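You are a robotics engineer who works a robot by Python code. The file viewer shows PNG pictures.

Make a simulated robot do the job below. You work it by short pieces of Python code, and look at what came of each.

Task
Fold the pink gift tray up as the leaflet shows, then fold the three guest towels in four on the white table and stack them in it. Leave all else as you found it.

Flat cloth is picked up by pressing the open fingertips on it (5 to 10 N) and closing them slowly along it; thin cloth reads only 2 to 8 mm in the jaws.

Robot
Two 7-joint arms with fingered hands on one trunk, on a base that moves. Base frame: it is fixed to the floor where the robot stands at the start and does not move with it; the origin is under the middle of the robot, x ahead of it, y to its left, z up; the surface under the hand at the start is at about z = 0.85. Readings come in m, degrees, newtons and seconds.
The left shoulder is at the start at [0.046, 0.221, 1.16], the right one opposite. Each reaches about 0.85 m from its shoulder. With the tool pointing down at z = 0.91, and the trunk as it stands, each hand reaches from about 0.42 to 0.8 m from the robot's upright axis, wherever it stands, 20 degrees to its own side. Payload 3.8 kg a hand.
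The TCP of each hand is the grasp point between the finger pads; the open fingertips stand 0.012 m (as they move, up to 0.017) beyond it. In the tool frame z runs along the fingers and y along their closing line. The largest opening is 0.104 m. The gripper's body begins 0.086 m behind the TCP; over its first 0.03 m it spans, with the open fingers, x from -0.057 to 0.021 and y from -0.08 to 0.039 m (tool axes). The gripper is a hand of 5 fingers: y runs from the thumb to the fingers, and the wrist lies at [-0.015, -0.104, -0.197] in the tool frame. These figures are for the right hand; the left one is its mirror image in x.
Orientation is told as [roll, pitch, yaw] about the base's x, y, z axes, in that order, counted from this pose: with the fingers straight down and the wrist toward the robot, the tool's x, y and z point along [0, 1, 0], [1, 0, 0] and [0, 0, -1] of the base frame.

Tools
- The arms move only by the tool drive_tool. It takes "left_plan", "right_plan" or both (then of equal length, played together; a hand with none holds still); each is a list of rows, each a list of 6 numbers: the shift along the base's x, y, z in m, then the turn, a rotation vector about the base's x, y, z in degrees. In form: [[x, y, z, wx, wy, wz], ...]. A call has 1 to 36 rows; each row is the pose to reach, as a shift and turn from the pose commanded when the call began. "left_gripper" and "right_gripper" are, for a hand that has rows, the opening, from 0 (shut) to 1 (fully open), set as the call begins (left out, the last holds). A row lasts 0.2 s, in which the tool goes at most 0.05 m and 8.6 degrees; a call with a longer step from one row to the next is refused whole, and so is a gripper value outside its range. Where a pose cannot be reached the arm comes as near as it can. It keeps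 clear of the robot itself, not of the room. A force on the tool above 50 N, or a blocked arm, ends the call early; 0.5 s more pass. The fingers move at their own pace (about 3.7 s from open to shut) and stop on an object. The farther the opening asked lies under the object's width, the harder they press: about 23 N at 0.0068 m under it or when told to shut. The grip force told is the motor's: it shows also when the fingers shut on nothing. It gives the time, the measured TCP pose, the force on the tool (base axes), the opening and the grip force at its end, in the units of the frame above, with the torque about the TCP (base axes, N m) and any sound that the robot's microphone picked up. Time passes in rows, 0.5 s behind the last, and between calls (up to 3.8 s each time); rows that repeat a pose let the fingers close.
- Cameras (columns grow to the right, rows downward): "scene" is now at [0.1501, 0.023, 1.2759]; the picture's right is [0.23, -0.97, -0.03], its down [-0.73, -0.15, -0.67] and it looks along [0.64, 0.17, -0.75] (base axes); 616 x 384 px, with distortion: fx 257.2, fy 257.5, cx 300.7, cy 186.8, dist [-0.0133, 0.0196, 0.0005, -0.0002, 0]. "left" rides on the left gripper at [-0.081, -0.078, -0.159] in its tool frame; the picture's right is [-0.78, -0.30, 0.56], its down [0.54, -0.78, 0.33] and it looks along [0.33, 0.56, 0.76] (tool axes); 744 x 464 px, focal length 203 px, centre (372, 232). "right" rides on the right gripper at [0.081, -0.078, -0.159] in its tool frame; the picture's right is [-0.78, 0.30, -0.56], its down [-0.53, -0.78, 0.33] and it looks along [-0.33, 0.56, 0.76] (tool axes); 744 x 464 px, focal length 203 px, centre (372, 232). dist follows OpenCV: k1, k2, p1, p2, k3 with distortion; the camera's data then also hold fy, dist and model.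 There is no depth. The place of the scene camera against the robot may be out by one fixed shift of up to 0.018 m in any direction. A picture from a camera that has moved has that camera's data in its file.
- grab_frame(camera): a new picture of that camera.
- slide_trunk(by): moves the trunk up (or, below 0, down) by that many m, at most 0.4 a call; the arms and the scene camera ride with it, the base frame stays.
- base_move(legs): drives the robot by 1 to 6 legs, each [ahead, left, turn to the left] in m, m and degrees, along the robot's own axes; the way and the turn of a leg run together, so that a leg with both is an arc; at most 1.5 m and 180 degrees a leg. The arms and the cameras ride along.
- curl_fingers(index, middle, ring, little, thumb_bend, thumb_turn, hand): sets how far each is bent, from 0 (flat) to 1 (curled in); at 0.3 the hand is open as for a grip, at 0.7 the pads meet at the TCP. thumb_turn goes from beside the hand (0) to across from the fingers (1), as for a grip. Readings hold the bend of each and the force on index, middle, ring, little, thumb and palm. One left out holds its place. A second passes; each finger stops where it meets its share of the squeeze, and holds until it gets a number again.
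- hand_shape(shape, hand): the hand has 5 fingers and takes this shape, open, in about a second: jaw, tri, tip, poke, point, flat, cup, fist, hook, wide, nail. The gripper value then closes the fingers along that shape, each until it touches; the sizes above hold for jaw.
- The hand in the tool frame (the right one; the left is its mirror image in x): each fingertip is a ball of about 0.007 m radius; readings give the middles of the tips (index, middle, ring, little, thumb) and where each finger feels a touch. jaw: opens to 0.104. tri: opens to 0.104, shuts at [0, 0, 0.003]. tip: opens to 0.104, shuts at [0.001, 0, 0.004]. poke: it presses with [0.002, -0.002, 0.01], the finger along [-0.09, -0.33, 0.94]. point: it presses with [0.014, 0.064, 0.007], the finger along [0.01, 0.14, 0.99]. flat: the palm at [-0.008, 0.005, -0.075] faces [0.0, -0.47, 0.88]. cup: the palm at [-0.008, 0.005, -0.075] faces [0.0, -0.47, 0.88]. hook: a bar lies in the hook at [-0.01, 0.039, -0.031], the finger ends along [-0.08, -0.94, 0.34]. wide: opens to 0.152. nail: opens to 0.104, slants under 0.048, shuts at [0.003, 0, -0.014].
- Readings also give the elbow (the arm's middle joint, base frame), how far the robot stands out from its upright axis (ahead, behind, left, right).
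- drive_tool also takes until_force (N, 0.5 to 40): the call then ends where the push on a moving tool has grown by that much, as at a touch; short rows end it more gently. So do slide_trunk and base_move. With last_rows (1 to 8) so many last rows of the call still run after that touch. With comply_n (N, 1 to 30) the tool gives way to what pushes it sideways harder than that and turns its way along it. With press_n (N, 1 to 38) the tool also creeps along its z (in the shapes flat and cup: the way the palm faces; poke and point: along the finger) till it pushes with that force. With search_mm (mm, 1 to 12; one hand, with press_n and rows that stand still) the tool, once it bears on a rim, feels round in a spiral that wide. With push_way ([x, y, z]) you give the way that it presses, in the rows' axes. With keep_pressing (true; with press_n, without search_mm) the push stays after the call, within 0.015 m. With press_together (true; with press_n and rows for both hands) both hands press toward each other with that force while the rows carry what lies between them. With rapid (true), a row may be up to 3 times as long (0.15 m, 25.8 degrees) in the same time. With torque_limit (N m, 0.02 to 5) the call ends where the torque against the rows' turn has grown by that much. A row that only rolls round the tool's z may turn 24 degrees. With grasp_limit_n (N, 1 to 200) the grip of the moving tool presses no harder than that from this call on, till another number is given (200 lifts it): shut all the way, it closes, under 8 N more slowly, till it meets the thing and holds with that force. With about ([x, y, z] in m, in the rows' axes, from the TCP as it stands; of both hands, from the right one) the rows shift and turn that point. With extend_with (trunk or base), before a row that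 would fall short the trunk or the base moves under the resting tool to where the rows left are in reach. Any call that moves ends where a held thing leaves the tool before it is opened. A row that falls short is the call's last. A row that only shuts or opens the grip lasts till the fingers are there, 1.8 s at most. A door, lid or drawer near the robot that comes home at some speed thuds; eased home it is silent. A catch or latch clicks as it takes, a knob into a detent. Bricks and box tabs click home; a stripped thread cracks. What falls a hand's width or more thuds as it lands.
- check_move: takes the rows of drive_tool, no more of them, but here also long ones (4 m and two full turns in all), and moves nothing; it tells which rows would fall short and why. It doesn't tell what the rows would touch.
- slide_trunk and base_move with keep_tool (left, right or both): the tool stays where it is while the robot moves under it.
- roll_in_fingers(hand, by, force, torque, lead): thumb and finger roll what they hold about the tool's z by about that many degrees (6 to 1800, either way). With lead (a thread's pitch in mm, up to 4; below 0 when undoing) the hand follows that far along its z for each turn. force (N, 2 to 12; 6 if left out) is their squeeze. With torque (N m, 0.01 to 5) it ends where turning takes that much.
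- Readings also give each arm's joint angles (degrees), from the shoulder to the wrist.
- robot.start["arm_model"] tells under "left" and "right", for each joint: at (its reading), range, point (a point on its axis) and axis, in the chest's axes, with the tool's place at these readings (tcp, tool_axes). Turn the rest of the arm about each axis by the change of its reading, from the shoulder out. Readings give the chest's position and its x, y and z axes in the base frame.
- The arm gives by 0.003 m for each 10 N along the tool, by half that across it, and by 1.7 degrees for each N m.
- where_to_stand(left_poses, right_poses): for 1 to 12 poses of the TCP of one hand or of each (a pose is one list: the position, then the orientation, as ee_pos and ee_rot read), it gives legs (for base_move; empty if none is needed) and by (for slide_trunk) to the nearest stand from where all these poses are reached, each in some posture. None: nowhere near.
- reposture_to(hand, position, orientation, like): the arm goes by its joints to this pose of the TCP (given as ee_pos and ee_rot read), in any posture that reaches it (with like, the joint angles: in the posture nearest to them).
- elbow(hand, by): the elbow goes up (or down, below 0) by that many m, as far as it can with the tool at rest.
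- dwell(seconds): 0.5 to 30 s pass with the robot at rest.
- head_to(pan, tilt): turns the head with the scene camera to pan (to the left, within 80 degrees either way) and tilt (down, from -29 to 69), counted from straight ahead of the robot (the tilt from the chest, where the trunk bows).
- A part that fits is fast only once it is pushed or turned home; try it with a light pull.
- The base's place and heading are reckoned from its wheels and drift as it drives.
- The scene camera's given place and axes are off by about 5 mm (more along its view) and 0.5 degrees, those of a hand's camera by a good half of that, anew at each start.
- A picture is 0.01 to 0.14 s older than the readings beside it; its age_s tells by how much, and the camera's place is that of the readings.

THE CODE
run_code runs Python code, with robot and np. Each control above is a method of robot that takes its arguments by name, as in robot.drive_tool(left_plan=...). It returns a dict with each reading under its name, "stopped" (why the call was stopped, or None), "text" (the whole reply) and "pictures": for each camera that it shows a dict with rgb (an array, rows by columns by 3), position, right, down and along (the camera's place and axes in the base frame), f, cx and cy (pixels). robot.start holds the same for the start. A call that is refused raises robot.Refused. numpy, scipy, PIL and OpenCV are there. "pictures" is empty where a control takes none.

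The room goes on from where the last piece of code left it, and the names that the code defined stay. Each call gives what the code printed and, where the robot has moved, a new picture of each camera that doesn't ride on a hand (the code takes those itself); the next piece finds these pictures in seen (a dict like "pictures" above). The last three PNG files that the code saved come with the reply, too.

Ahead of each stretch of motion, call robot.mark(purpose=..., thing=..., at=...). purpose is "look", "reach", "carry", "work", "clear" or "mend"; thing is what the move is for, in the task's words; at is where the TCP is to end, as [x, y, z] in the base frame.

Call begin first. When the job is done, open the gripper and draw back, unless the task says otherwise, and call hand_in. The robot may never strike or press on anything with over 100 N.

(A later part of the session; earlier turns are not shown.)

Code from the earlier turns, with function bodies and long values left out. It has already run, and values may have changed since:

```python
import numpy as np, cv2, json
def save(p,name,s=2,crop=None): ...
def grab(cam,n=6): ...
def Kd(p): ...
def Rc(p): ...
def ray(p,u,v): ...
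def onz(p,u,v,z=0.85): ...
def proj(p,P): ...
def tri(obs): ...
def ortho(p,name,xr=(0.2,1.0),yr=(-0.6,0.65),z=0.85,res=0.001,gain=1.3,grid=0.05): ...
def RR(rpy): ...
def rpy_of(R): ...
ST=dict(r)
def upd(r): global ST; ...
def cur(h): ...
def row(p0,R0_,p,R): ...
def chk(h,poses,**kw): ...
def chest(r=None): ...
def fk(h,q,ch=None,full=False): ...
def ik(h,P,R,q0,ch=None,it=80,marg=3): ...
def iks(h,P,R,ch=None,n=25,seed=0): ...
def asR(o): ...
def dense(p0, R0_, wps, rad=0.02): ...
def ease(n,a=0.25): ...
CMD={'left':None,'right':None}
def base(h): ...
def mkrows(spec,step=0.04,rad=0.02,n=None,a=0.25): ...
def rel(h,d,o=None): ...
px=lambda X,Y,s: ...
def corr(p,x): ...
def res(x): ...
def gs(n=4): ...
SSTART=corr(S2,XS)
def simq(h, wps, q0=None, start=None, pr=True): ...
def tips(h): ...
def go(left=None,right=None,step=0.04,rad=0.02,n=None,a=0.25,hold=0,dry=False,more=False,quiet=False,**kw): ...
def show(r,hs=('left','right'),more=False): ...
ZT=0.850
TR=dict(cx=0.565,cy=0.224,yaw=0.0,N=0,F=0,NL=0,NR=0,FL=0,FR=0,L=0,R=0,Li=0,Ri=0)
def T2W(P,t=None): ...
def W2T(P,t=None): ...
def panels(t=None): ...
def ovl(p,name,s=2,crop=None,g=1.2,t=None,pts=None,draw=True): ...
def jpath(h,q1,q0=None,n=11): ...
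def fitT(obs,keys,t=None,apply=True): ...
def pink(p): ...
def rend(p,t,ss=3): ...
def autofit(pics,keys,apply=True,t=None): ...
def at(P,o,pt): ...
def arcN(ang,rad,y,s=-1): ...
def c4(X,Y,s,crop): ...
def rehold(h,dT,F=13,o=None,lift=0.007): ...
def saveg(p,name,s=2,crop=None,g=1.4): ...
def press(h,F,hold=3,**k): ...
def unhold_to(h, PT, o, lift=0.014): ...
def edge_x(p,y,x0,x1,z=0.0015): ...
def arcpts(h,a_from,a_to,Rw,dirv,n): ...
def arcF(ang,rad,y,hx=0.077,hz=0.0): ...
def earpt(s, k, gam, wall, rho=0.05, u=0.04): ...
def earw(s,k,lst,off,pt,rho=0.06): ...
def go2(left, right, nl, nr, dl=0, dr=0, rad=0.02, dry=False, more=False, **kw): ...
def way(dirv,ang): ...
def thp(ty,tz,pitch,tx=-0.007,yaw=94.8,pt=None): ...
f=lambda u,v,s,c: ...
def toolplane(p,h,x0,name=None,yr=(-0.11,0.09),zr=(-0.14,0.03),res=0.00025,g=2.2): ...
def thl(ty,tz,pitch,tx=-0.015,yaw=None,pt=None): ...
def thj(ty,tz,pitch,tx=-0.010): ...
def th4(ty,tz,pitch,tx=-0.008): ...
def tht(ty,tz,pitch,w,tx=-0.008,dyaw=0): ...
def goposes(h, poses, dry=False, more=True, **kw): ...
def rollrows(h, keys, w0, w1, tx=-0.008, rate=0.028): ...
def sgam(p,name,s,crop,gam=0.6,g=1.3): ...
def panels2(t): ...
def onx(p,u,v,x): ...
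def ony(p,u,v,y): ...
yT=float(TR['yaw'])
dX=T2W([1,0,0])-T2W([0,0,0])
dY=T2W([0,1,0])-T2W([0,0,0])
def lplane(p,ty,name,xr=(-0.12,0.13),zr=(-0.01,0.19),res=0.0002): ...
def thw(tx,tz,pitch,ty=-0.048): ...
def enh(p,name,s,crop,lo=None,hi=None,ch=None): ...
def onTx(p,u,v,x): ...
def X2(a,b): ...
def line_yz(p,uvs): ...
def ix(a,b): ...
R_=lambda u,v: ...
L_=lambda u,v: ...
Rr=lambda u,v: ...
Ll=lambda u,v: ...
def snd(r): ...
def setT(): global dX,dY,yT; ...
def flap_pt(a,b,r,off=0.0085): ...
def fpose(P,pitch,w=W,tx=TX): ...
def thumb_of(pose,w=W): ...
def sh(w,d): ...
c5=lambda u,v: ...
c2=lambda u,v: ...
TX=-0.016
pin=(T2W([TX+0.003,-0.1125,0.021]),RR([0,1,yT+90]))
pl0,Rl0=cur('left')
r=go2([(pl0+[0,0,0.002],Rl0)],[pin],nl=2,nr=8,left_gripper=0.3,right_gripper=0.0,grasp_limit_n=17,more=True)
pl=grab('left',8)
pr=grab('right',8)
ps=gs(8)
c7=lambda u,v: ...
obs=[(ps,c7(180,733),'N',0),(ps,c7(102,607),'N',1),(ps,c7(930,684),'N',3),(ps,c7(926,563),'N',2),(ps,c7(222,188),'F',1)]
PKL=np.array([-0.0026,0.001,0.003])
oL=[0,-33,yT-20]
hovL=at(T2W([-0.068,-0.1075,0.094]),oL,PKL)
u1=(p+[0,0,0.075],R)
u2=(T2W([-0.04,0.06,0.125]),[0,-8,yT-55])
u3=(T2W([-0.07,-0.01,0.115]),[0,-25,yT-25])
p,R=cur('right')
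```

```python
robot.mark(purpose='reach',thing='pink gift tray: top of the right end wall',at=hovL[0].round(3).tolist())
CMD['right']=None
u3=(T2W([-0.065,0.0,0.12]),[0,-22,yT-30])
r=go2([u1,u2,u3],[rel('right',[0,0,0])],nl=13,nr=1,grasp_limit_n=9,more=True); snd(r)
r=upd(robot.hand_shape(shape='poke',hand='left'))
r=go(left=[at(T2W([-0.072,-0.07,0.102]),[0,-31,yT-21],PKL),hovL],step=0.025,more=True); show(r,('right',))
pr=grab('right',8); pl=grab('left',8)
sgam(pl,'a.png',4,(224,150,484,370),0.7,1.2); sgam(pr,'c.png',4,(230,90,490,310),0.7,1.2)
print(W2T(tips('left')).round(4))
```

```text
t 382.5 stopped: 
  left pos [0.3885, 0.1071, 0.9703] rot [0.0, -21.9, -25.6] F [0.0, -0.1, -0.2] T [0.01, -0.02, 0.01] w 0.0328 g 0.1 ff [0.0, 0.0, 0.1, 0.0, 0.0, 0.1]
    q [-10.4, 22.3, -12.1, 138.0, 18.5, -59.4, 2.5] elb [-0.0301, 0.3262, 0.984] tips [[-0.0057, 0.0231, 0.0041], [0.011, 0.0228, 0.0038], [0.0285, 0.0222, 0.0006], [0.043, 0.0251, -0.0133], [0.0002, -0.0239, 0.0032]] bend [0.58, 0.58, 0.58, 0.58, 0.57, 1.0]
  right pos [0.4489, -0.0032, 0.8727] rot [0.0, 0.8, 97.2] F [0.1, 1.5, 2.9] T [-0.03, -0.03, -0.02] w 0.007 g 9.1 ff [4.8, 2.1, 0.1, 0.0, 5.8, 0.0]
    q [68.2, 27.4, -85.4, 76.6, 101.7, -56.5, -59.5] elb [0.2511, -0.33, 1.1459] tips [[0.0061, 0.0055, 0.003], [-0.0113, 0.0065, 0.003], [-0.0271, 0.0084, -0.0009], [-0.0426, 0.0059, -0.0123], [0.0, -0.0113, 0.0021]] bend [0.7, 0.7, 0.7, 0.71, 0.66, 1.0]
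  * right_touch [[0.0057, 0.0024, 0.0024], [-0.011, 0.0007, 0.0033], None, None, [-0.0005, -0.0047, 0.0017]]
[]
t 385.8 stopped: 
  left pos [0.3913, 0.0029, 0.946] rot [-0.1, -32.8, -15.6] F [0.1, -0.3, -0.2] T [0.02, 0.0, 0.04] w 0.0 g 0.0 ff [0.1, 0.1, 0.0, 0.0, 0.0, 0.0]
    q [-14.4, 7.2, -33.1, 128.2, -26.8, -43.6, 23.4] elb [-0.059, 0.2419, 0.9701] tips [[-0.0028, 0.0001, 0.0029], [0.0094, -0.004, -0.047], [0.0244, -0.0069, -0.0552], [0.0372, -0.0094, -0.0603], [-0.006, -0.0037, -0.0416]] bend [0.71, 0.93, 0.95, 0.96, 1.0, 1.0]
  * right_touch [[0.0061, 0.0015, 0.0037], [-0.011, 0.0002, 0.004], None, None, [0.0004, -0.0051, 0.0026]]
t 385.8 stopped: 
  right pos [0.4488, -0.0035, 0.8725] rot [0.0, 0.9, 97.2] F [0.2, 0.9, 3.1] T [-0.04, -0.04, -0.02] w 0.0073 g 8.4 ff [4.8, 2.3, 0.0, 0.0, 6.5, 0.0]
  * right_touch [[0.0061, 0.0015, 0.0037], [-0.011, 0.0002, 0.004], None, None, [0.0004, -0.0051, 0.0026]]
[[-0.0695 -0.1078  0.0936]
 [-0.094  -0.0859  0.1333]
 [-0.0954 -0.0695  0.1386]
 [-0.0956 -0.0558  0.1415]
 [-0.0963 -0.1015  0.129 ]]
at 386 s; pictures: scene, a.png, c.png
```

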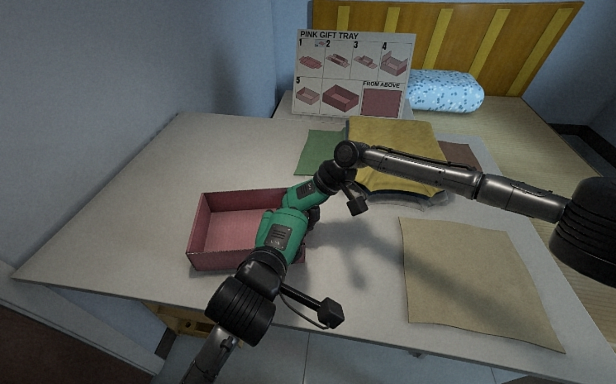

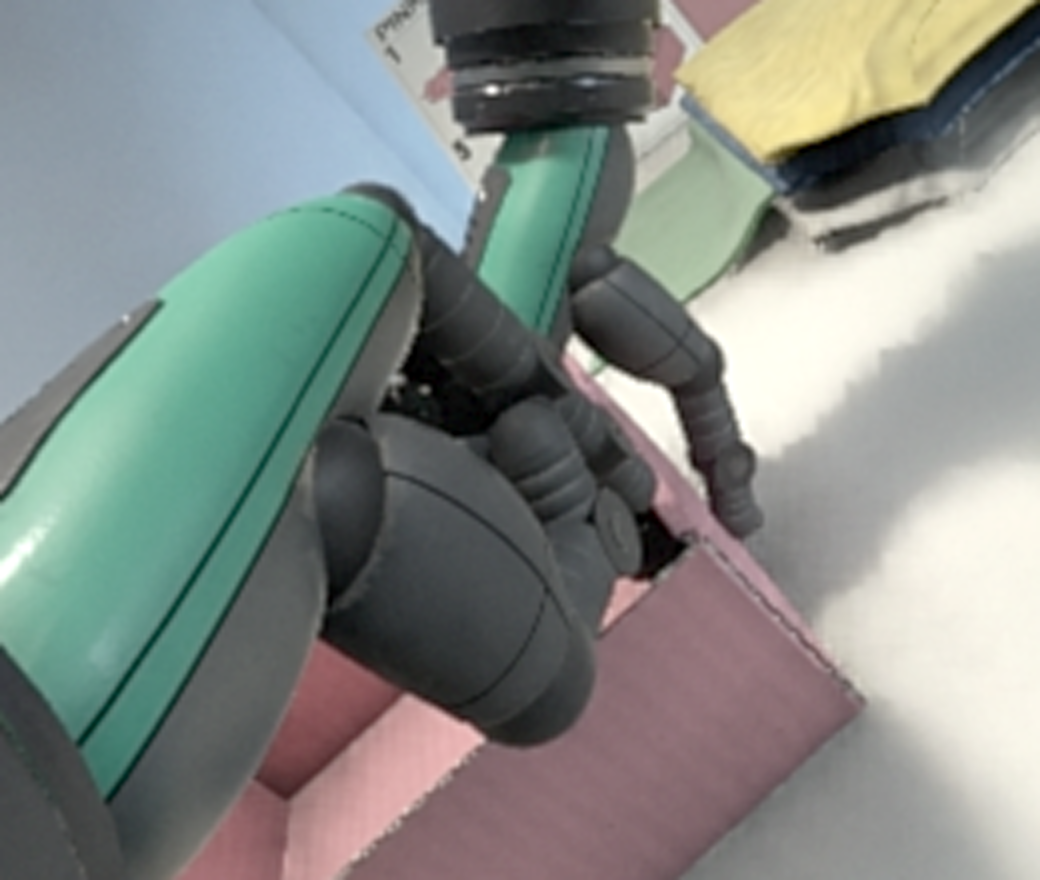

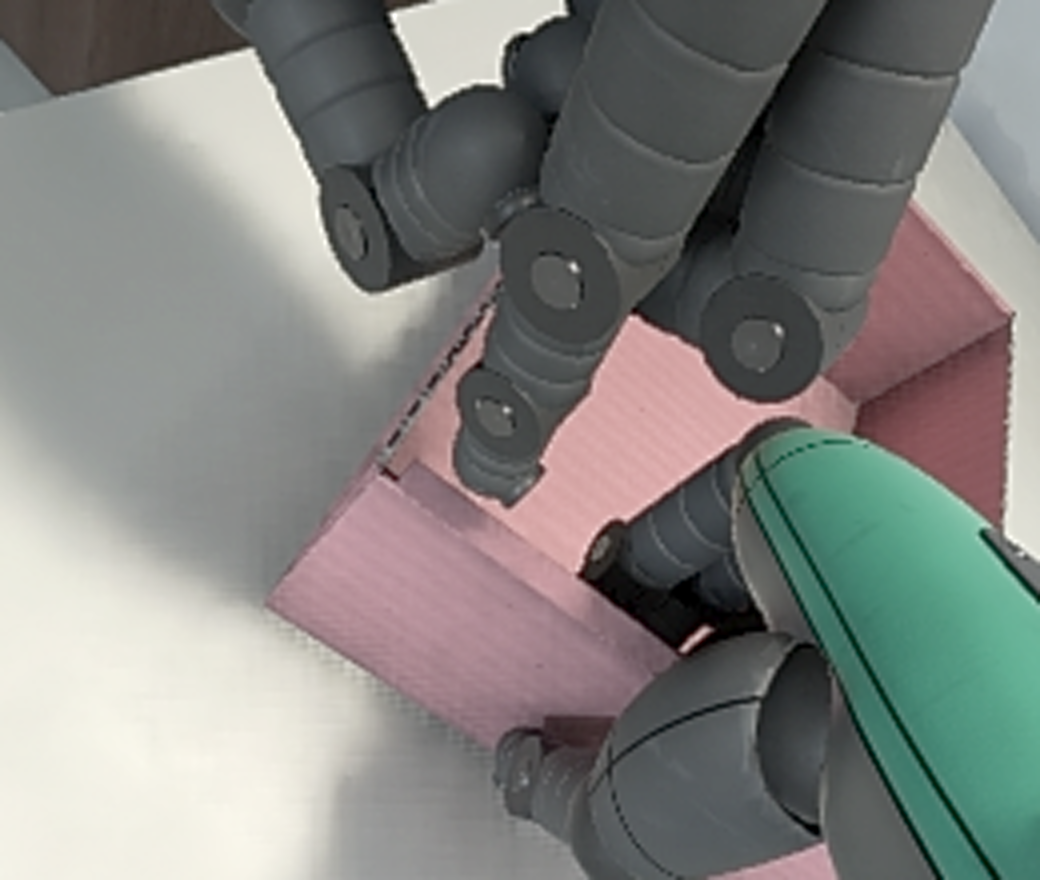

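```python
La=lambda u,v:(224+u/4-.5,150+v/4-.5); Rc_=lambda u,v:(230+u/4-.5,90+v/4-.5)
tip,_=X2((pl,La(630,485)),(pr,Rc_(490,460))); cor,_2=X2((pl,La(700,537)),(pr,Rc_(378,477)))
print(tip,_,cor,_2,tip-cor)
print('bottom',X2((pl,La(865,705)),(pr,Rc_(267,605))))
print('ridge',X2((pl,La(672,533)),(pr,Rc_(417,462))))
print('L frame corner',W2T(onz(pl,*La(700,537),ZT+0.071)).round(4), 'tip proj',(proj(pl,tips('left')[0])[0]-[224,150]+.5)*4)
```

```text
[-0.0687 -0.1112  0.0863] 0.0108 [-0.0802 -0.1162  0.0706] 0.0103 [0.0115 0.005  0.0157]
bottom (array([-0.0796, -0.1167, -0.0025]), np.float64(0.0079))
ridge (array([-0.0767, -0.1115,  0.074 ]), np.float64(0.0103))
L frame corner [-0.0753 -0.1118  0.071 ] tip proj [623.85962598 477.33786591]
at 386 s; pictures: none, as the robot has not moved
```

```python
p0,R0=base('left'); pc=p0+0.003*dX+0.002*dY
robot.mark(purpose='work',thing='pink gift tray: press the top of the right end wall down till the tabs click',at=(pc+[0,0,-0.022]).round(3).tolist())
r=goposes('left',[(pc+[0,0,-z],R0) for z in (0.004,0.008,0.012,0.016,0.020,0.023,0.026,0.028,0.030)],until_force=18)
snd(r); show(r,('right',))
pr=grab('right',8); sgam(pr,'c.png',4,(230,90,490,310),0.7,1.2)
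print(W2T(tips('left')[0]).round(4))
```

```text
t 387.7 stopped: stopped in row 7 (left hand): the force on the tool changed by as much as was asked; the commanded pose now li
  left pos [0.3942, 0.0048, 0.9381] rot [-0.3, -33.8, -15.8] F [-0.2, -1.3, 3.5] T [0.0, -0.05, 0.06] w 0.0 g 0.1 ff [3.8, 0.1, 0.0, 0.0, 0.1, 0.0]
    q [-11.1, 13.4, -35.4, 127.0, -28.7, -43.4, 32.1] elb [-0.0417, 0.2721, 0.9701] tips [[-0.0023, 0.0019, 0.0035], [0.0094, -0.004, -0.047], [0.0244, -0.0069, -0.0552], [0.0372, -0.0094, -0.0603], [-0.006, -0.0037, -0.0416]] bend [0.71, 0.93, 0.95, 0.96, 1.0, 1.0]
  * left_touch [[-0.0036, 0.0039, 0.0111], None, None, None, None]
  * right_touch [[0.0063, 0.0008, 0.0032], [-0.0096, -0.0002, 0.003], None, None, [-0.0001, -0.0046, 0.0027]]
[]
t 387.7 stopped: stopped in row 7 (left hand): the force on the tool changed by as much as was asked; the commanded pose now li
  right pos [0.4491, -0.0035, 0.8724] rot [0.0, 0.9, 97.2] F [0.8, 1.6, 2.5] T [-0.05, -0.02, 0.01] w 0.0068 g 9.0 ff [4.6, 2.7, 0.0, 0.1, 6.2, 0.0]
  * left_touch [[-0.0036, 0.0039, 0.0111], None, None, None, None]
  * right_touch [[0.0063, 0.0008, 0.0032], [-0.0096, -0.0002, 0.003], None, None, [-0.0001, -0.0046, 0.0027]]
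[-0.0646 -0.1063  0.0863]
at 388 s; pictures: scene, c.png
```

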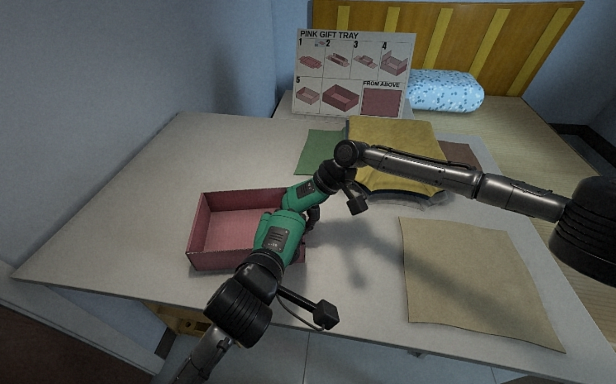

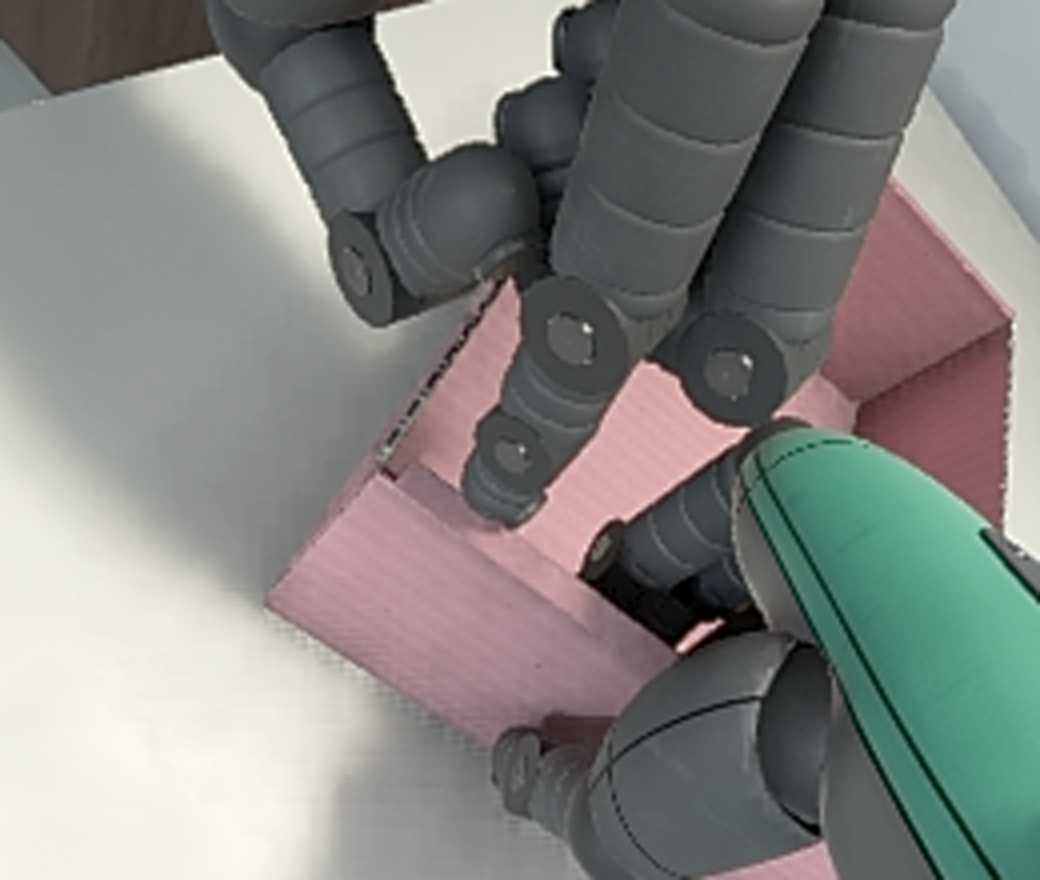

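```python
CMD['left']=None
r=go(left=[rel('left',0.0005*dY)],n=1,hold=6,press_n=22,push_way=[0,0,-1],more=True)
snd(r); show(r,('right',))
pr=grab('right',8); sgam(pr,'c.png',4,(230,90,490,310),0.7,1.2)
print(W2T(tips('left')[0]).round(4))
```

```text
t 389.4 stopped: 
  left pos [0.3939, 0.0051, 0.9348] rot [-0.3, -34.3, -15.6] F [-1.9, 0.4, 20.2] T [-0.09, -0.17, 0.03] w 0.0 g 0.0 ff [20.6, 0.0, 0.0, 0.1, 0.1, 0.1]
    q [-11.7, 13.1, -35.2, 126.3, -29.9, -41.9, 32.8] elb [-0.045, 0.2709, 0.9701] tips [[-0.0023, 0.0019, 0.0035], [0.0094, -0.004, -0.047], [0.0244, -0.0069, -0.0552], [0.0372, -0.0094, -0.0603], [-0.006, -0.0037, -0.0416]] bend [0.7, 0.93, 0.95, 0.96, 1.0, 1.0]
  * left_mean force [-3.54, 0.16, 18.54]
  * left_touch [[-0.0033, 0.0054, 0.0106], None, None, None, None]
  * right_mean force [2.42, 1.17, 0.93]
  * right_touch [[0.0068, 0.0018, 0.0036], [-0.0099, 0.0017, 0.0028], None, None, [-0.0009, -0.0053, 0.0017]]
[]
t 389.4 stopped: 
  right pos [0.4489, -0.0036, 0.872] rot [0.0, 1.0, 97.3] F [1.7, 0.8, 0.1] T [-0.05, -0.02, 0.01] w 0.0065 g 9.2 ff [4.2, 2.4, 0.1, 0.1, 6.4, 0.0]
  * left_mean force [-3.54, 0.16, 18.54]
  * left_touch [[-0.0033, 0.0054, 0.0106], None, None, None, None]
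  * right_mean force [2.42, 1.17, 0.93]
  * right_touch [[0.0068, 0.0018, 0.0036], [-0.0099, 0.0017, 0.0028], None, None, [-0.0009, -0.0053, 0.0017]]
[-0.0648 -0.106   0.083 ]
at 390 s; pictures: scene, c.png
```

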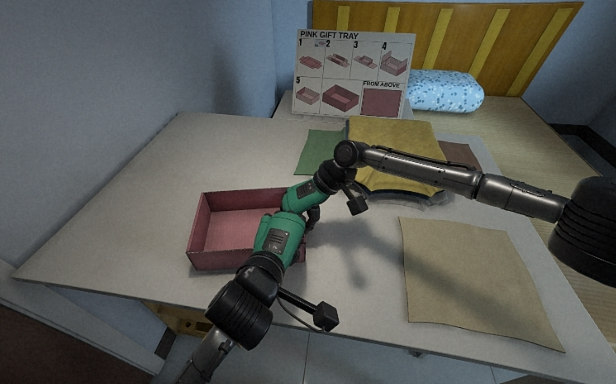

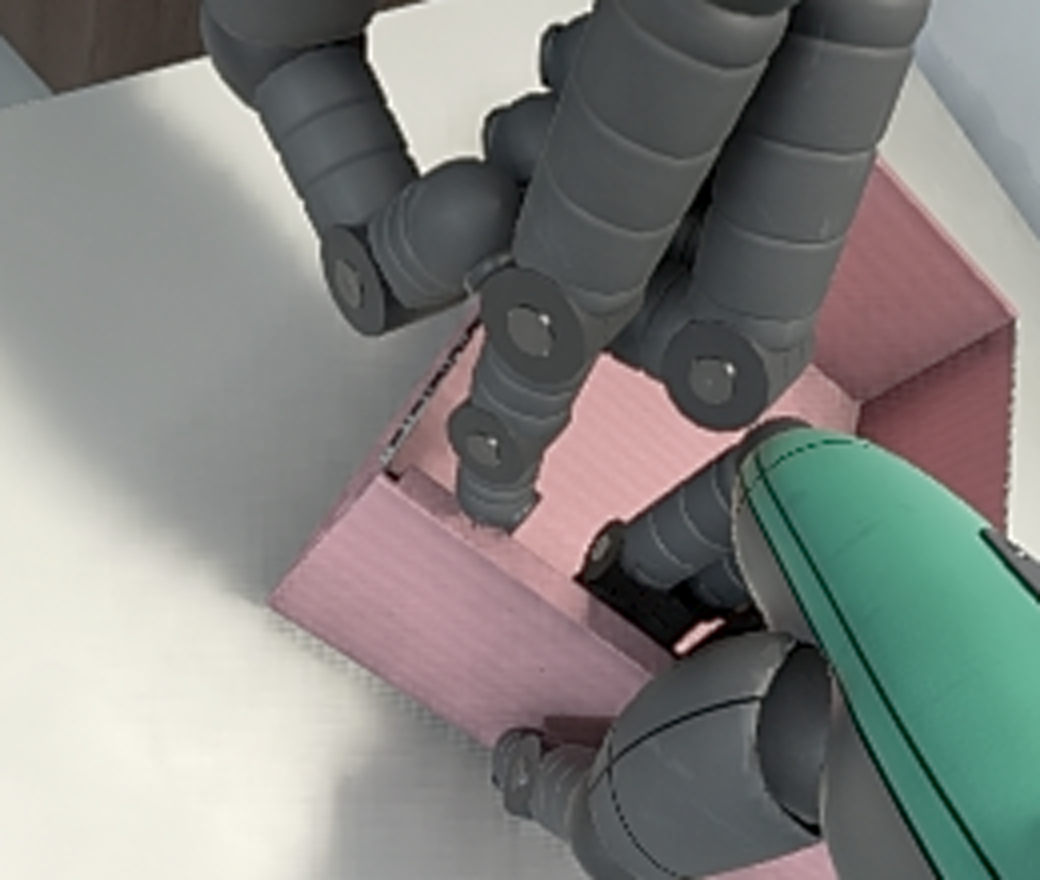

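```python
r=go(left=[rel('left',[0,0,0])],n=1,hold=4,press_n=28,push_way=[0,0,-1],more=True)
snd(r); show(r,('right',))
pr=grab('right',8); sgam(pr,'c.png',8,(290,180,420,280),0.7,1.2)
print(W2T(tips('left')[0]).round(4))
```

```text
t 391.3 stopped: 
  left pos [0.3937, 0.0049, 0.934] rot [-0.4, -34.9, -15.6] F [-1.3, 1.0, 27.6] T [-0.18, -0.27, 0.03] w 0.0 g 0.1 ff [28.8, 0.0, 0.1, 0.0, 0.0, 0.0]
    q [-12.2, 13.0, -35.0, 126.0, -30.6, -40.8, 33.3] elb [-0.0482, 0.2701, 0.971] tips [[-0.0023, 0.0019, 0.0035], [0.0094, -0.004, -0.047], [0.0244, -0.0069, -0.0552], [0.0372, -0.0094, -0.0603], [-0.006, -0.0037, -0.0416]] bend [0.7, 0.93, 0.95, 0.96, 1.0, 1.0]
  * left_mean force [-3.51, 0.75, 26.15]
  * left_touch [[-0.0042, 0.0066, 0.0103], None, None, None, None]
  * right_mean force [2.18, 0.07, 0.01]
  * right_touch [[0.0071, 0.0012, 0.0026], [-0.0107, -0.0005, 0.0027], None, None, [0.0008, -0.0061, 0.0025]]
  * heard click, click
['heard: click, click']
t 391.3 stopped: 
  right pos [0.4486, -0.0035, 0.8725] rot [0.0, 0.9, 97.3] F [1.6, 0.3, 0.0] T [-0.04, -0.04, -0.01] w 0.0062 g 8.8 ff [3.8, 2.2, 0.1, 0.0, 5.9, 0.1]
  * left_mean force [-3.51, 0.75, 26.15]
  * left_touch [[-0.0042, 0.0066, 0.0103], None, None, None, None]
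  * right_mean force [2.18, 0.07, 0.01]
  * right_touch [[0.0071, 0.0012, 0.0026], [-0.0107, -0.0005, 0.0027], None, None, [0.0008, -0.0061, 0.0025]]
  * heard click, click
[-0.065  -0.1062  0.0822]
at 391 s; pictures: scene, c.png
```

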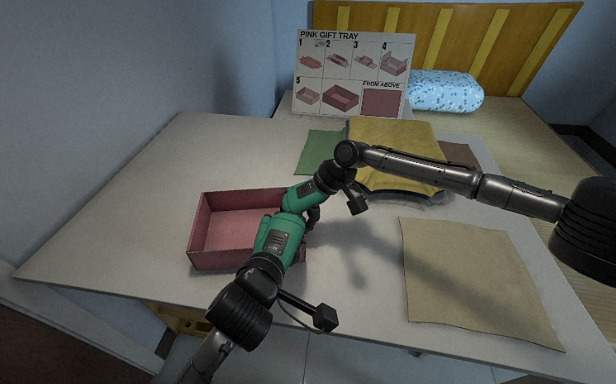

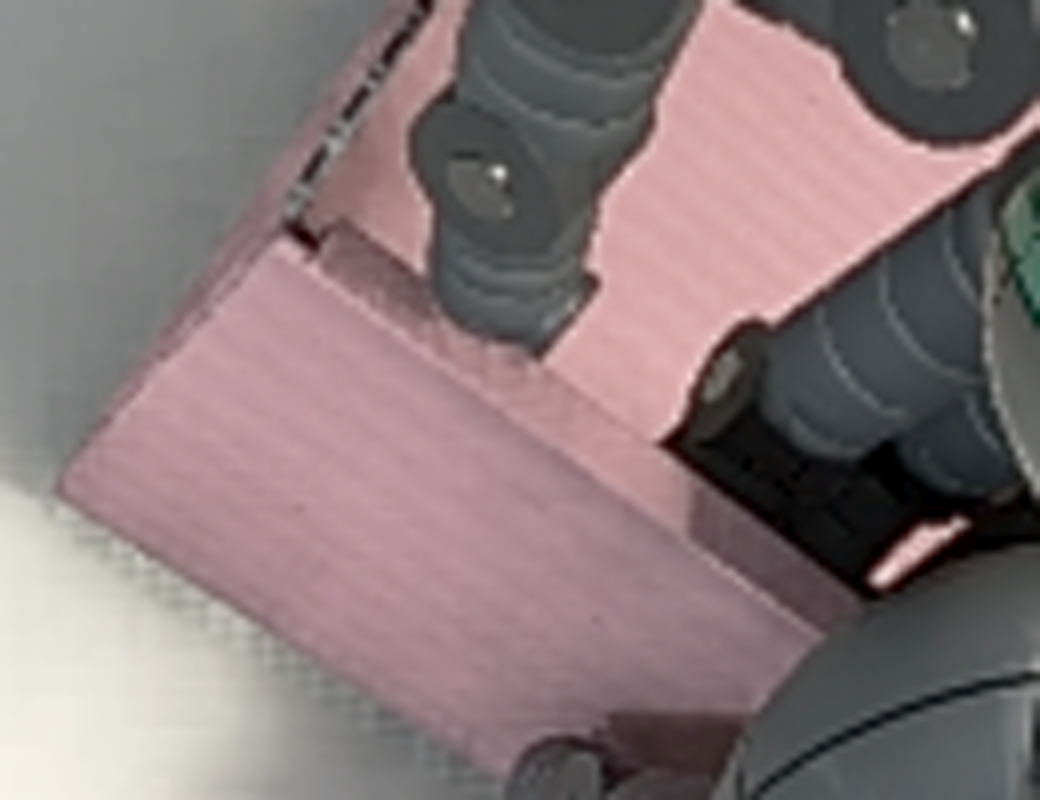

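```python
print(type(SSTART), SSTART.keys() if isinstance(SSTART,dict) else '')
sgam(SSTART,'a.png',4,(290,60,616,300),0.7,1.3)
pl=grab('left',8); sgam(pl,'c.png',4,(330,60,620,280),0.8,1.1)
ps=gs(8); ortho(ps,'b.png',xr=(0.15,1.1),yr=(-0.7,0.65),res=0.0012,gain=1.6)
```

```text
<class 'dict'> dict_keys(['position', 'right', 'down', 'along', 'f', 'cx', 'cy', 'fy', 'dist', 'model', 'age_s', 'rgb'])
at 391 s; pictures: a.png, c.png, b.png
```

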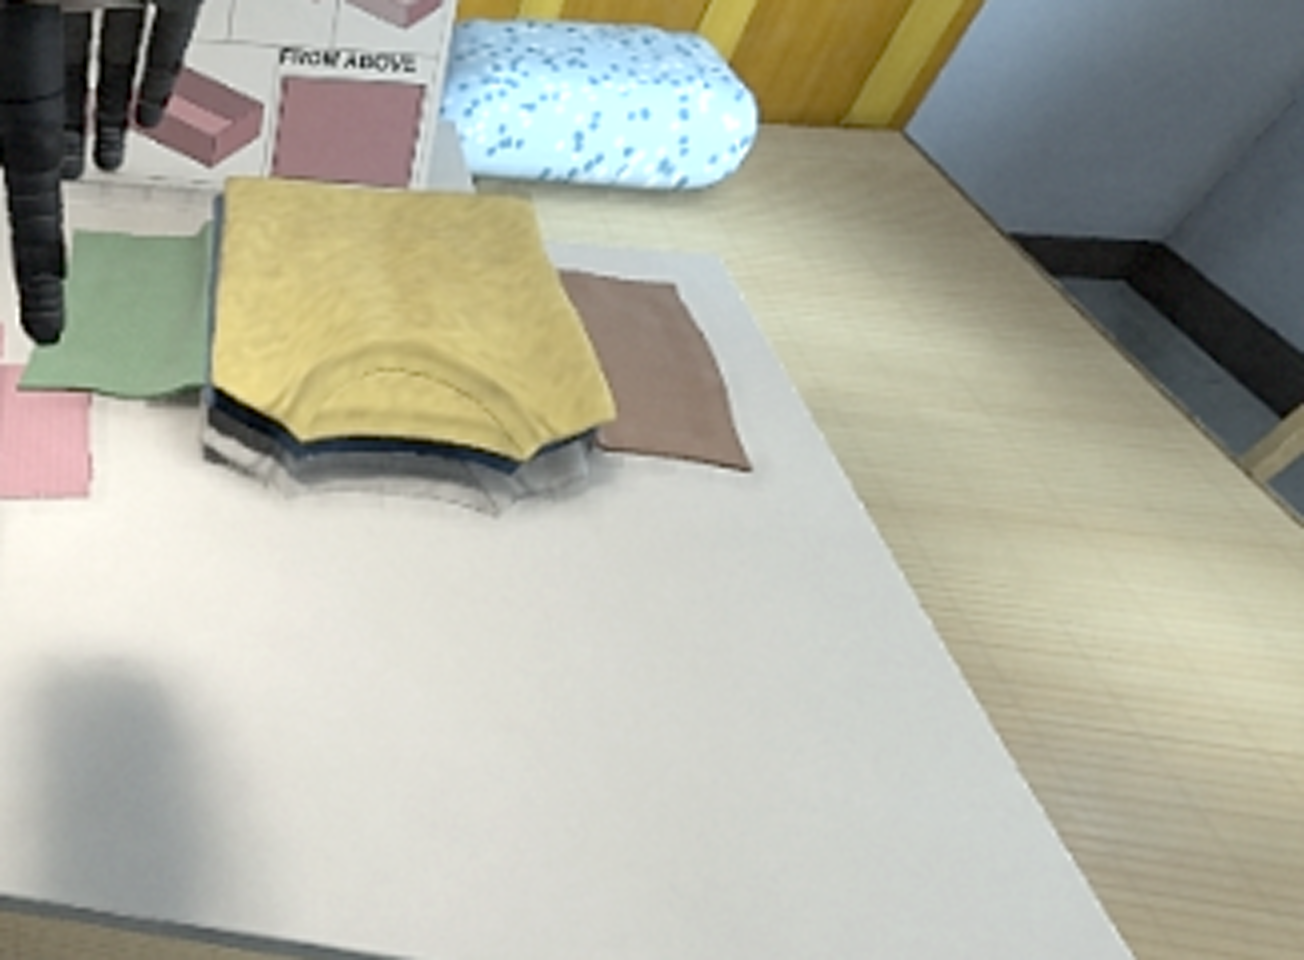

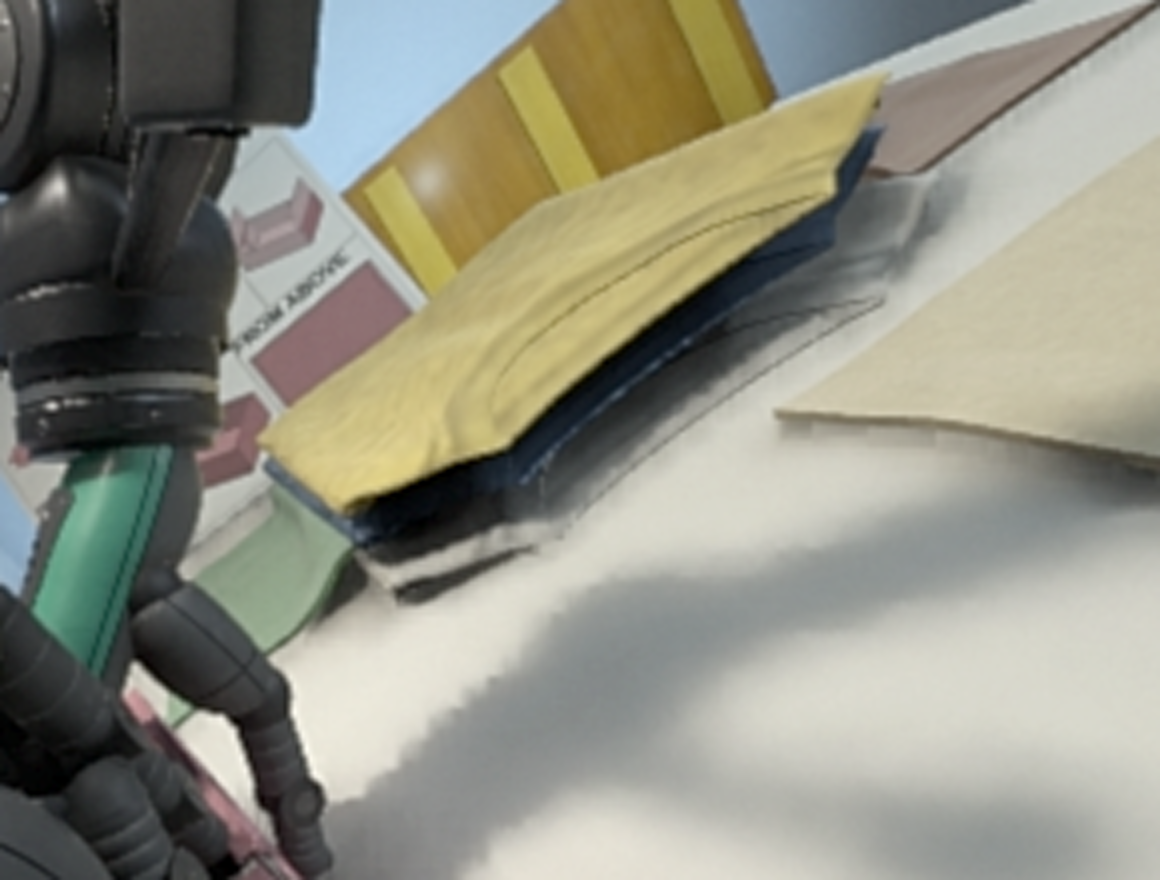

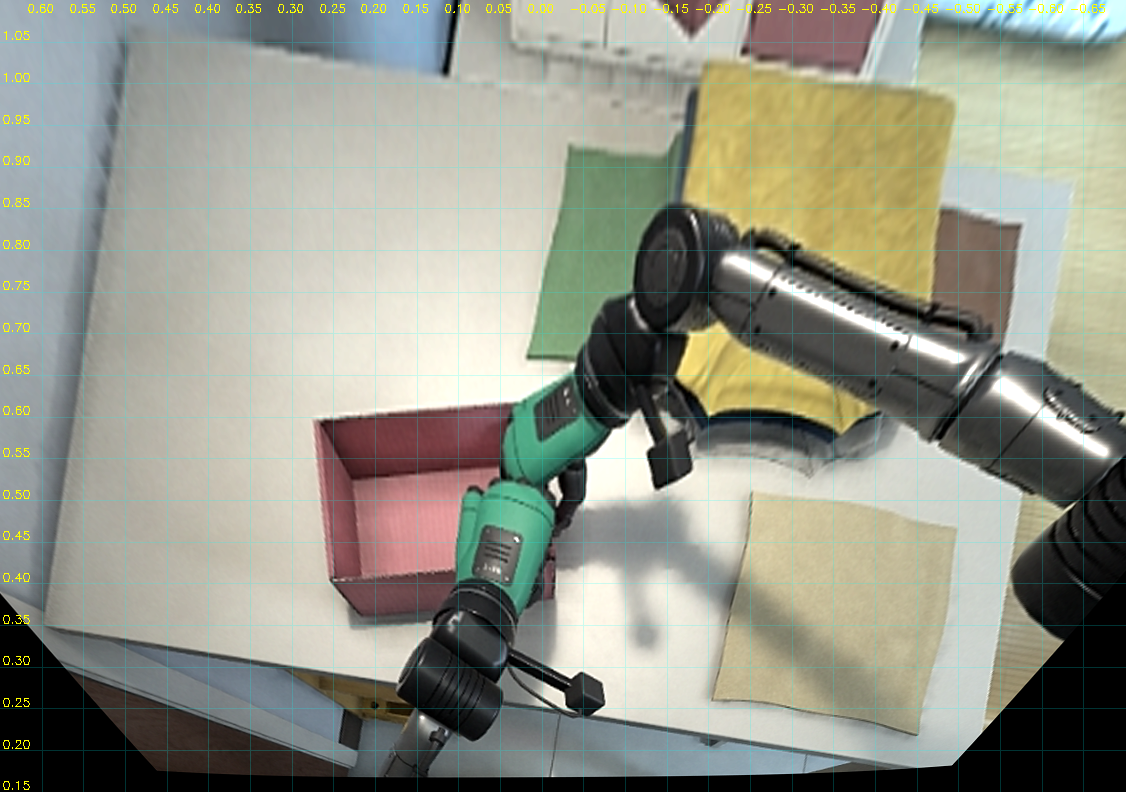

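```python
CMD['left']=None; CMD['right']=None
p,R=cur('left'); pR,RRt=cur('right')
lw=[(p+[-0.003,0.003,0.035],R),((0.40,0.17,1.04),[0,-20,-12]),((0.47,0.40,1.06),[0,-10,-5])]
rw=[(pR+[-0.002,0.03,0.0012],RRt),((0.437,0.252,0.8738),RR([0,0.9,96]))]
simq('left',lw); simq('right',rw)
go2(lw,rw,nl=15,nr=11,dr=6,dry=True)
q=simq('left',[((0.43,0.04,0.88),[0,0,-90]),((0.44,0.25,1.05),[0,0,-88]),((0.44,0.40,0.88),[0,0,-86])],q0=[21,38,-18,91,75,-85,-69],start=(np.array([0.42,0.22,0.87]),RR([0,0,-86])))
```

```text
[0.391 0.008 0.969] [ -0. -35. -16.] q [-10.  14. -36. 131. -27. -47.  30.] elb [-0.04  0.27  0.97] err 0.0
[0.4  0.17 1.04] [  0. -20. -12.] q [ 26.  70. -36. 141.  26. -61.  57.] elb [0.07 0.49 1.16] err 0.014
[0.47 0.4  1.06] [  0. -10.  -5.] q [ 53.  93. -55. 113.  73. -41.  24.] elb [0.02 0.51 1.26] err 0.013
[0.447 0.026 0.874] [ 0.  1. 97.] q [ 69.  23. -86.  74. 101. -56. -57.] elb [ 0.26 -0.31  1.14] err 0.0
[0.437 0.252 0.874] [ 0.  1. 96.] q [ 71. -20. -90.  32. 102. -51. -56.] elb [ 0.24 -0.09  1.16] err 0.008
max step 0.035 3.1
max step 0.027 0.2
right hand would fall short: row 17 (row 17: joint 2 at its end (1 is at the shoulder); short by 0.005 m and 0.0 degrees; the last pose is in reach with the trunk moved by -0.1 m; with extend_with the robot looks for a place from which the rows are in reach)
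left fingertips at the last pose, as now bent (base frame): [[0.473, 0.398, 1.04], [0.461, 0.41, 1.089], [0.458, 0.426, 1.097], [0.457, 0.439, 1.102], [0.462, 0.395, 1.083]]
right fingertips at the last pose, as now bent (base frame): [[0.432, 0.257, 0.87], [0.448, 0.259, 0.87], [0.464, 0.263, 0.874], [0.48, 0.262, 0.885], [0.439, 0.241, 0.871]]
[0.43 0.04 0.88] [  0.   0. -90.] q [ 32.  19. -33.  89.  63. -83. -56.] elb [0.16 0.3  1.02] err 0.0
[0.44 0.25 1.05] [  0.   0. -88.] q [  41.   40.  -13.   93.   84. -106.  -59.] elb [0.16 0.4  1.09] err 0.0
[0.44 0.4  0.88] [  0.   0. -86.] q [ 32.  44. -11.  63.  80. -96. -94.] elb [0.13 0.42 1.08] err 0.0
at 391 s; pictures: scene
```

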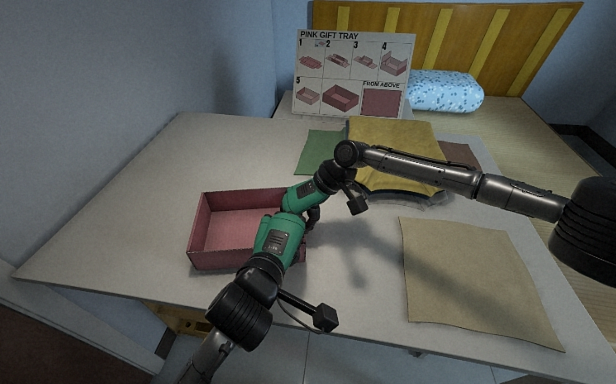

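```python
lw=[(p+[-0.003,0.003,0.03],R),((0.41,0.13,0.99),[0,-18,-14]),((0.52,0.40,1.02),[0,-5,-12])]
rw=[(pR+[-0.002,0.03,0.001],RRt),((0.433,0.243,0.8736),RR([0,0.9,94]))]
simq('left',lw)
x=go2(lw,rw,nl=15,nr=11,dr=6,dry=True)
if 'every row is in reach' in x['text']:
    robot.mark(purpose='carry',thing='pink gift tray: to the left, to free the table for folding',at=[0.433,0.243,0.874])
    r=go2(lw,rw,nl=15,nr=11,dr=6,more=True); snd(r)
    ps=gs(6); sgam(ps,'b.png',4,(60,120,330,320),0.7,1.3)
```

```text
[0.391 0.008 0.964] [ -0. -35. -16.] q [-11.  14. -35. 131. -28. -46.  31.] elb [-0.04  0.27  0.97] err 0.0
[0.41 0.13 0.99] [  0. -18. -14.] q [  0.  27. -17. 137.  10. -71.  21.] elb [0.02 0.35 0.99] err 0.0
[0.52 0.4  1.02] [ -0.  -5. -12.] q [ 24.  46.   2.  95.  53. -75.  -9.] elb [0.1  0.43 1.08] err 0.0
max step 0.035 4.7
max step 0.026 0.4
every row is in reach
left fingertips at the last pose, as now bent (base frame): [[0.523, 0.398, 1.0], [0.516, 0.41, 1.05], [0.516, 0.427, 1.058], [0.517, 0.439, 1.064], [0.514, 0.396, 1.044]]
right fingertips at the last pose, as now bent (base frame): [[0.428, 0.248, 0.87], [0.445, 0.25, 0.87], [0.461, 0.253, 0.874], [0.477, 0.251, 0.885], [0.435, 0.232, 0.871]]
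t 395.2 stopped: 
  left pos [0.5214, 0.4011, 1.0027] rot [0.3, -3.2, -11.9] F [0.1, -0.3, -0.4] T [0.04, -0.01, 0.03] w 0.0 g 0.0 ff [0.0, 0.2, 0.1, 0.0, 0.0, 0.1]
    q [23.7, 45.0, 1.5, 93.9, 52.1, -75.2, -9.4] elb [0.104, 0.4279, 1.0751] tips [[-0.0028, 0.0001, 0.0024], [0.0094, -0.004, -0.047], [0.0244, -0.0069, -0.0552], [0.0372, -0.0094, -0.0603], [-0.006, -0.0037, -0.0416]] bend [0.71, 0.93, 0.95, 0.96, 1.0, 1.0]
  right pos [0.434, 0.2423, 0.8722] rot [0.0, 1.0, 93.8] F [0.0, 0.1, 0.0] T [-0.02, -0.01, 0.0] w 0.0065 g 9.0 ff [3.8, 2.4, 0.0, 0.0, 6.0, 0.0]
    q [68.7, -18.6, -85.7, 34.3, 95.4, -52.4, -51.8] elb [0.2471, -0.1001, 1.1501] tips [[0.0061, 0.0055, 0.003], [-0.0113, 0.0065, 0.003], [-0.0271, 0.0084, -0.0009], [-0.0431, 0.0055, -0.0125], [0.0, -0.0113, 0.0021]] bend [0.71, 0.71, 0.7, 0.71, 0.66, 1.0]
  * right_touch [[0.0064, 0.0009, 0.0029], [-0.01, -0.0002, 0.0027], None, None, [0.0, -0.0061, 0.0021]]
[]
at 395 s; pictures: scene, b.png
```

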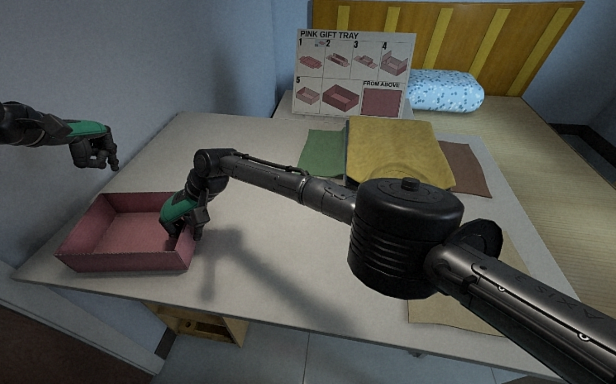

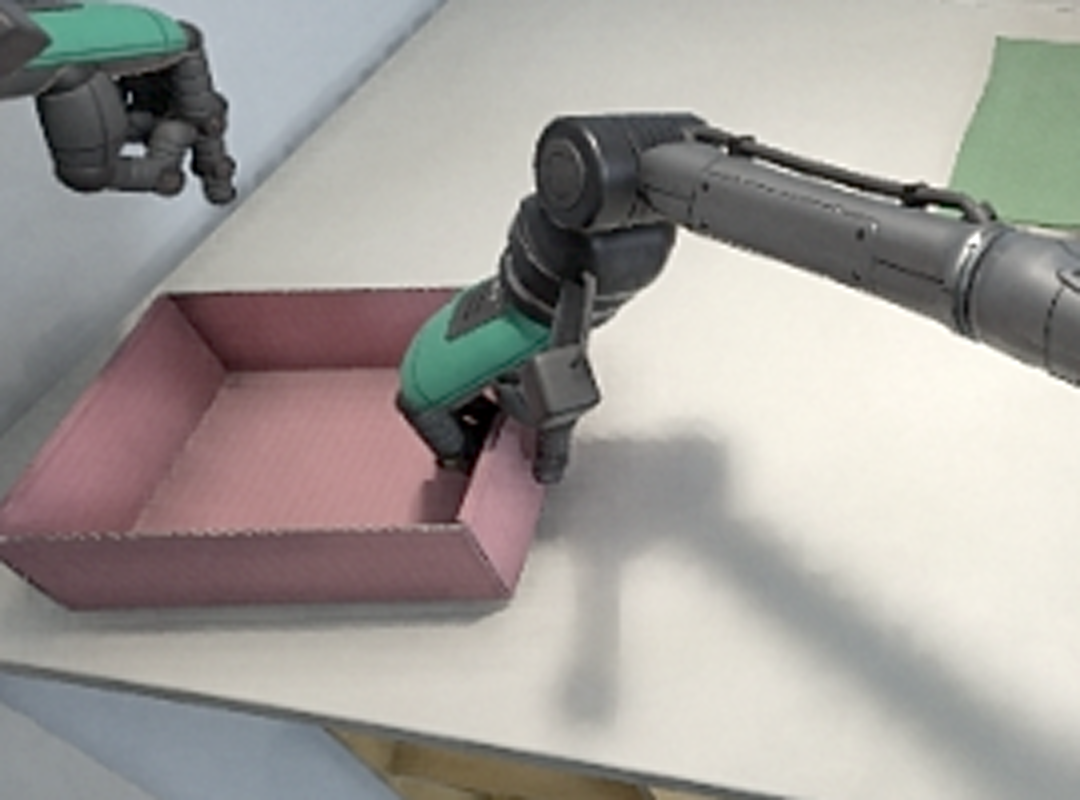

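```python
CMD['left']=None
r=upd(robot.hand_shape(shape='jaw',hand='left'))
p,R=base('right')
rw=[(p+[0,0,0.085],R),((0.43,0.0,0.98),[0,-3,55]),((0.38,-0.25,0.94),[0,0,0]),((0.374,-0.287,0.878),[0,0,-11])]
simq('right',rw)
rows,ends=mkrows({'right':rw},step=0.04,rad=0.035,a=0.15)
plan=[[0.]*6]*4+rows['right_plan']; print(len(plan))
x=robot.check_move(right_plan=plan); print(x['text'][:300])
if 'every row is in reach' in x['text']:
    robot.mark(purpose='reach',thing='beige guest towel',at=[0.374,-0.287,0.864])
    r=upd(robot.drive_tool(right_plan=plan,right_gripper=1.0)); CMD['right']=ends['right'] if not r['stopped'] else None; show(r,('right',),True); snd(r)
    ps=gs(6); sgam(ps,'b.png',4,(40,140,310,300),0.7,1.3)
    pr=grab('right',6); sgam(pr,'a.png',1.5,(0,0,744,464),0.8,1.1)
    pl=grab('left',6); sgam(pl,'c.png',3,(250,150,600,440),0.7,1.2)
```

```text
[0.433 0.243 0.959] [ 0.  1. 94.] q [ 77. -13. -84.  49.  95. -57. -40.] elb [ 0.27 -0.13  1.18] err 0.0
[0.43 0.   0.98] [ 0. -3. 55.] q [ 80.  42. -90. 111.  66. -47.  19.] elb [ 0.23 -0.4   1.2 ] err 0.0
[ 0.38 -0.25  0.94] [0. 0. 0.] q [ 70.  81. -91. 133.  36. -58.  69.] elb [ 0.07 -0.51  1.23] err 0.0
[ 0.374 -0.287  0.878] [  0.   0. -11.] q [ 63.  80. -95. 128.  23. -56.  84.] elb [ 0.07 -0.5   1.21] err 0.0
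24
every row is in reach
right fingertips at the last pose, as now bent (base frame): [[0.382, -0.282, 0.874], [0.379, -0.299, 0.874], [0.378, -0.315, 0.878], [0.372, -0.33, 0.889], [0.364, -0.285, 0.875]]
t 404.0 stopped: 
  right pos [0.3755, -0.2862, 0.8773] rot [-0.2, 0.0, -10.8] F [-0.2, 0.0, 0.0] T [0.0, -0.02, 0.0] w 0.104 g 0.1 ff [0.0, 0.0, 0.1, 0.0, 0.0, 0.0]
    q [63.1, 79.7, -94.7, 127.4, 23.5, -56.7, 83.6] elb [0.0709, -0.5031, 1.214] tips [[0.0059, 0.0584, 0.0038], [-0.0103, 0.0597, 0.0042], [-0.0273, 0.0599, 0.0001], [-0.0433, 0.0568, -0.0187], [0.0005, -0.0597, 0.0013]] bend [0.3, 0.3, 0.3, 0.3, 0.3, 0.97]
[]
at 405 s; pictures: scene, b.png, a.png, c.png
```

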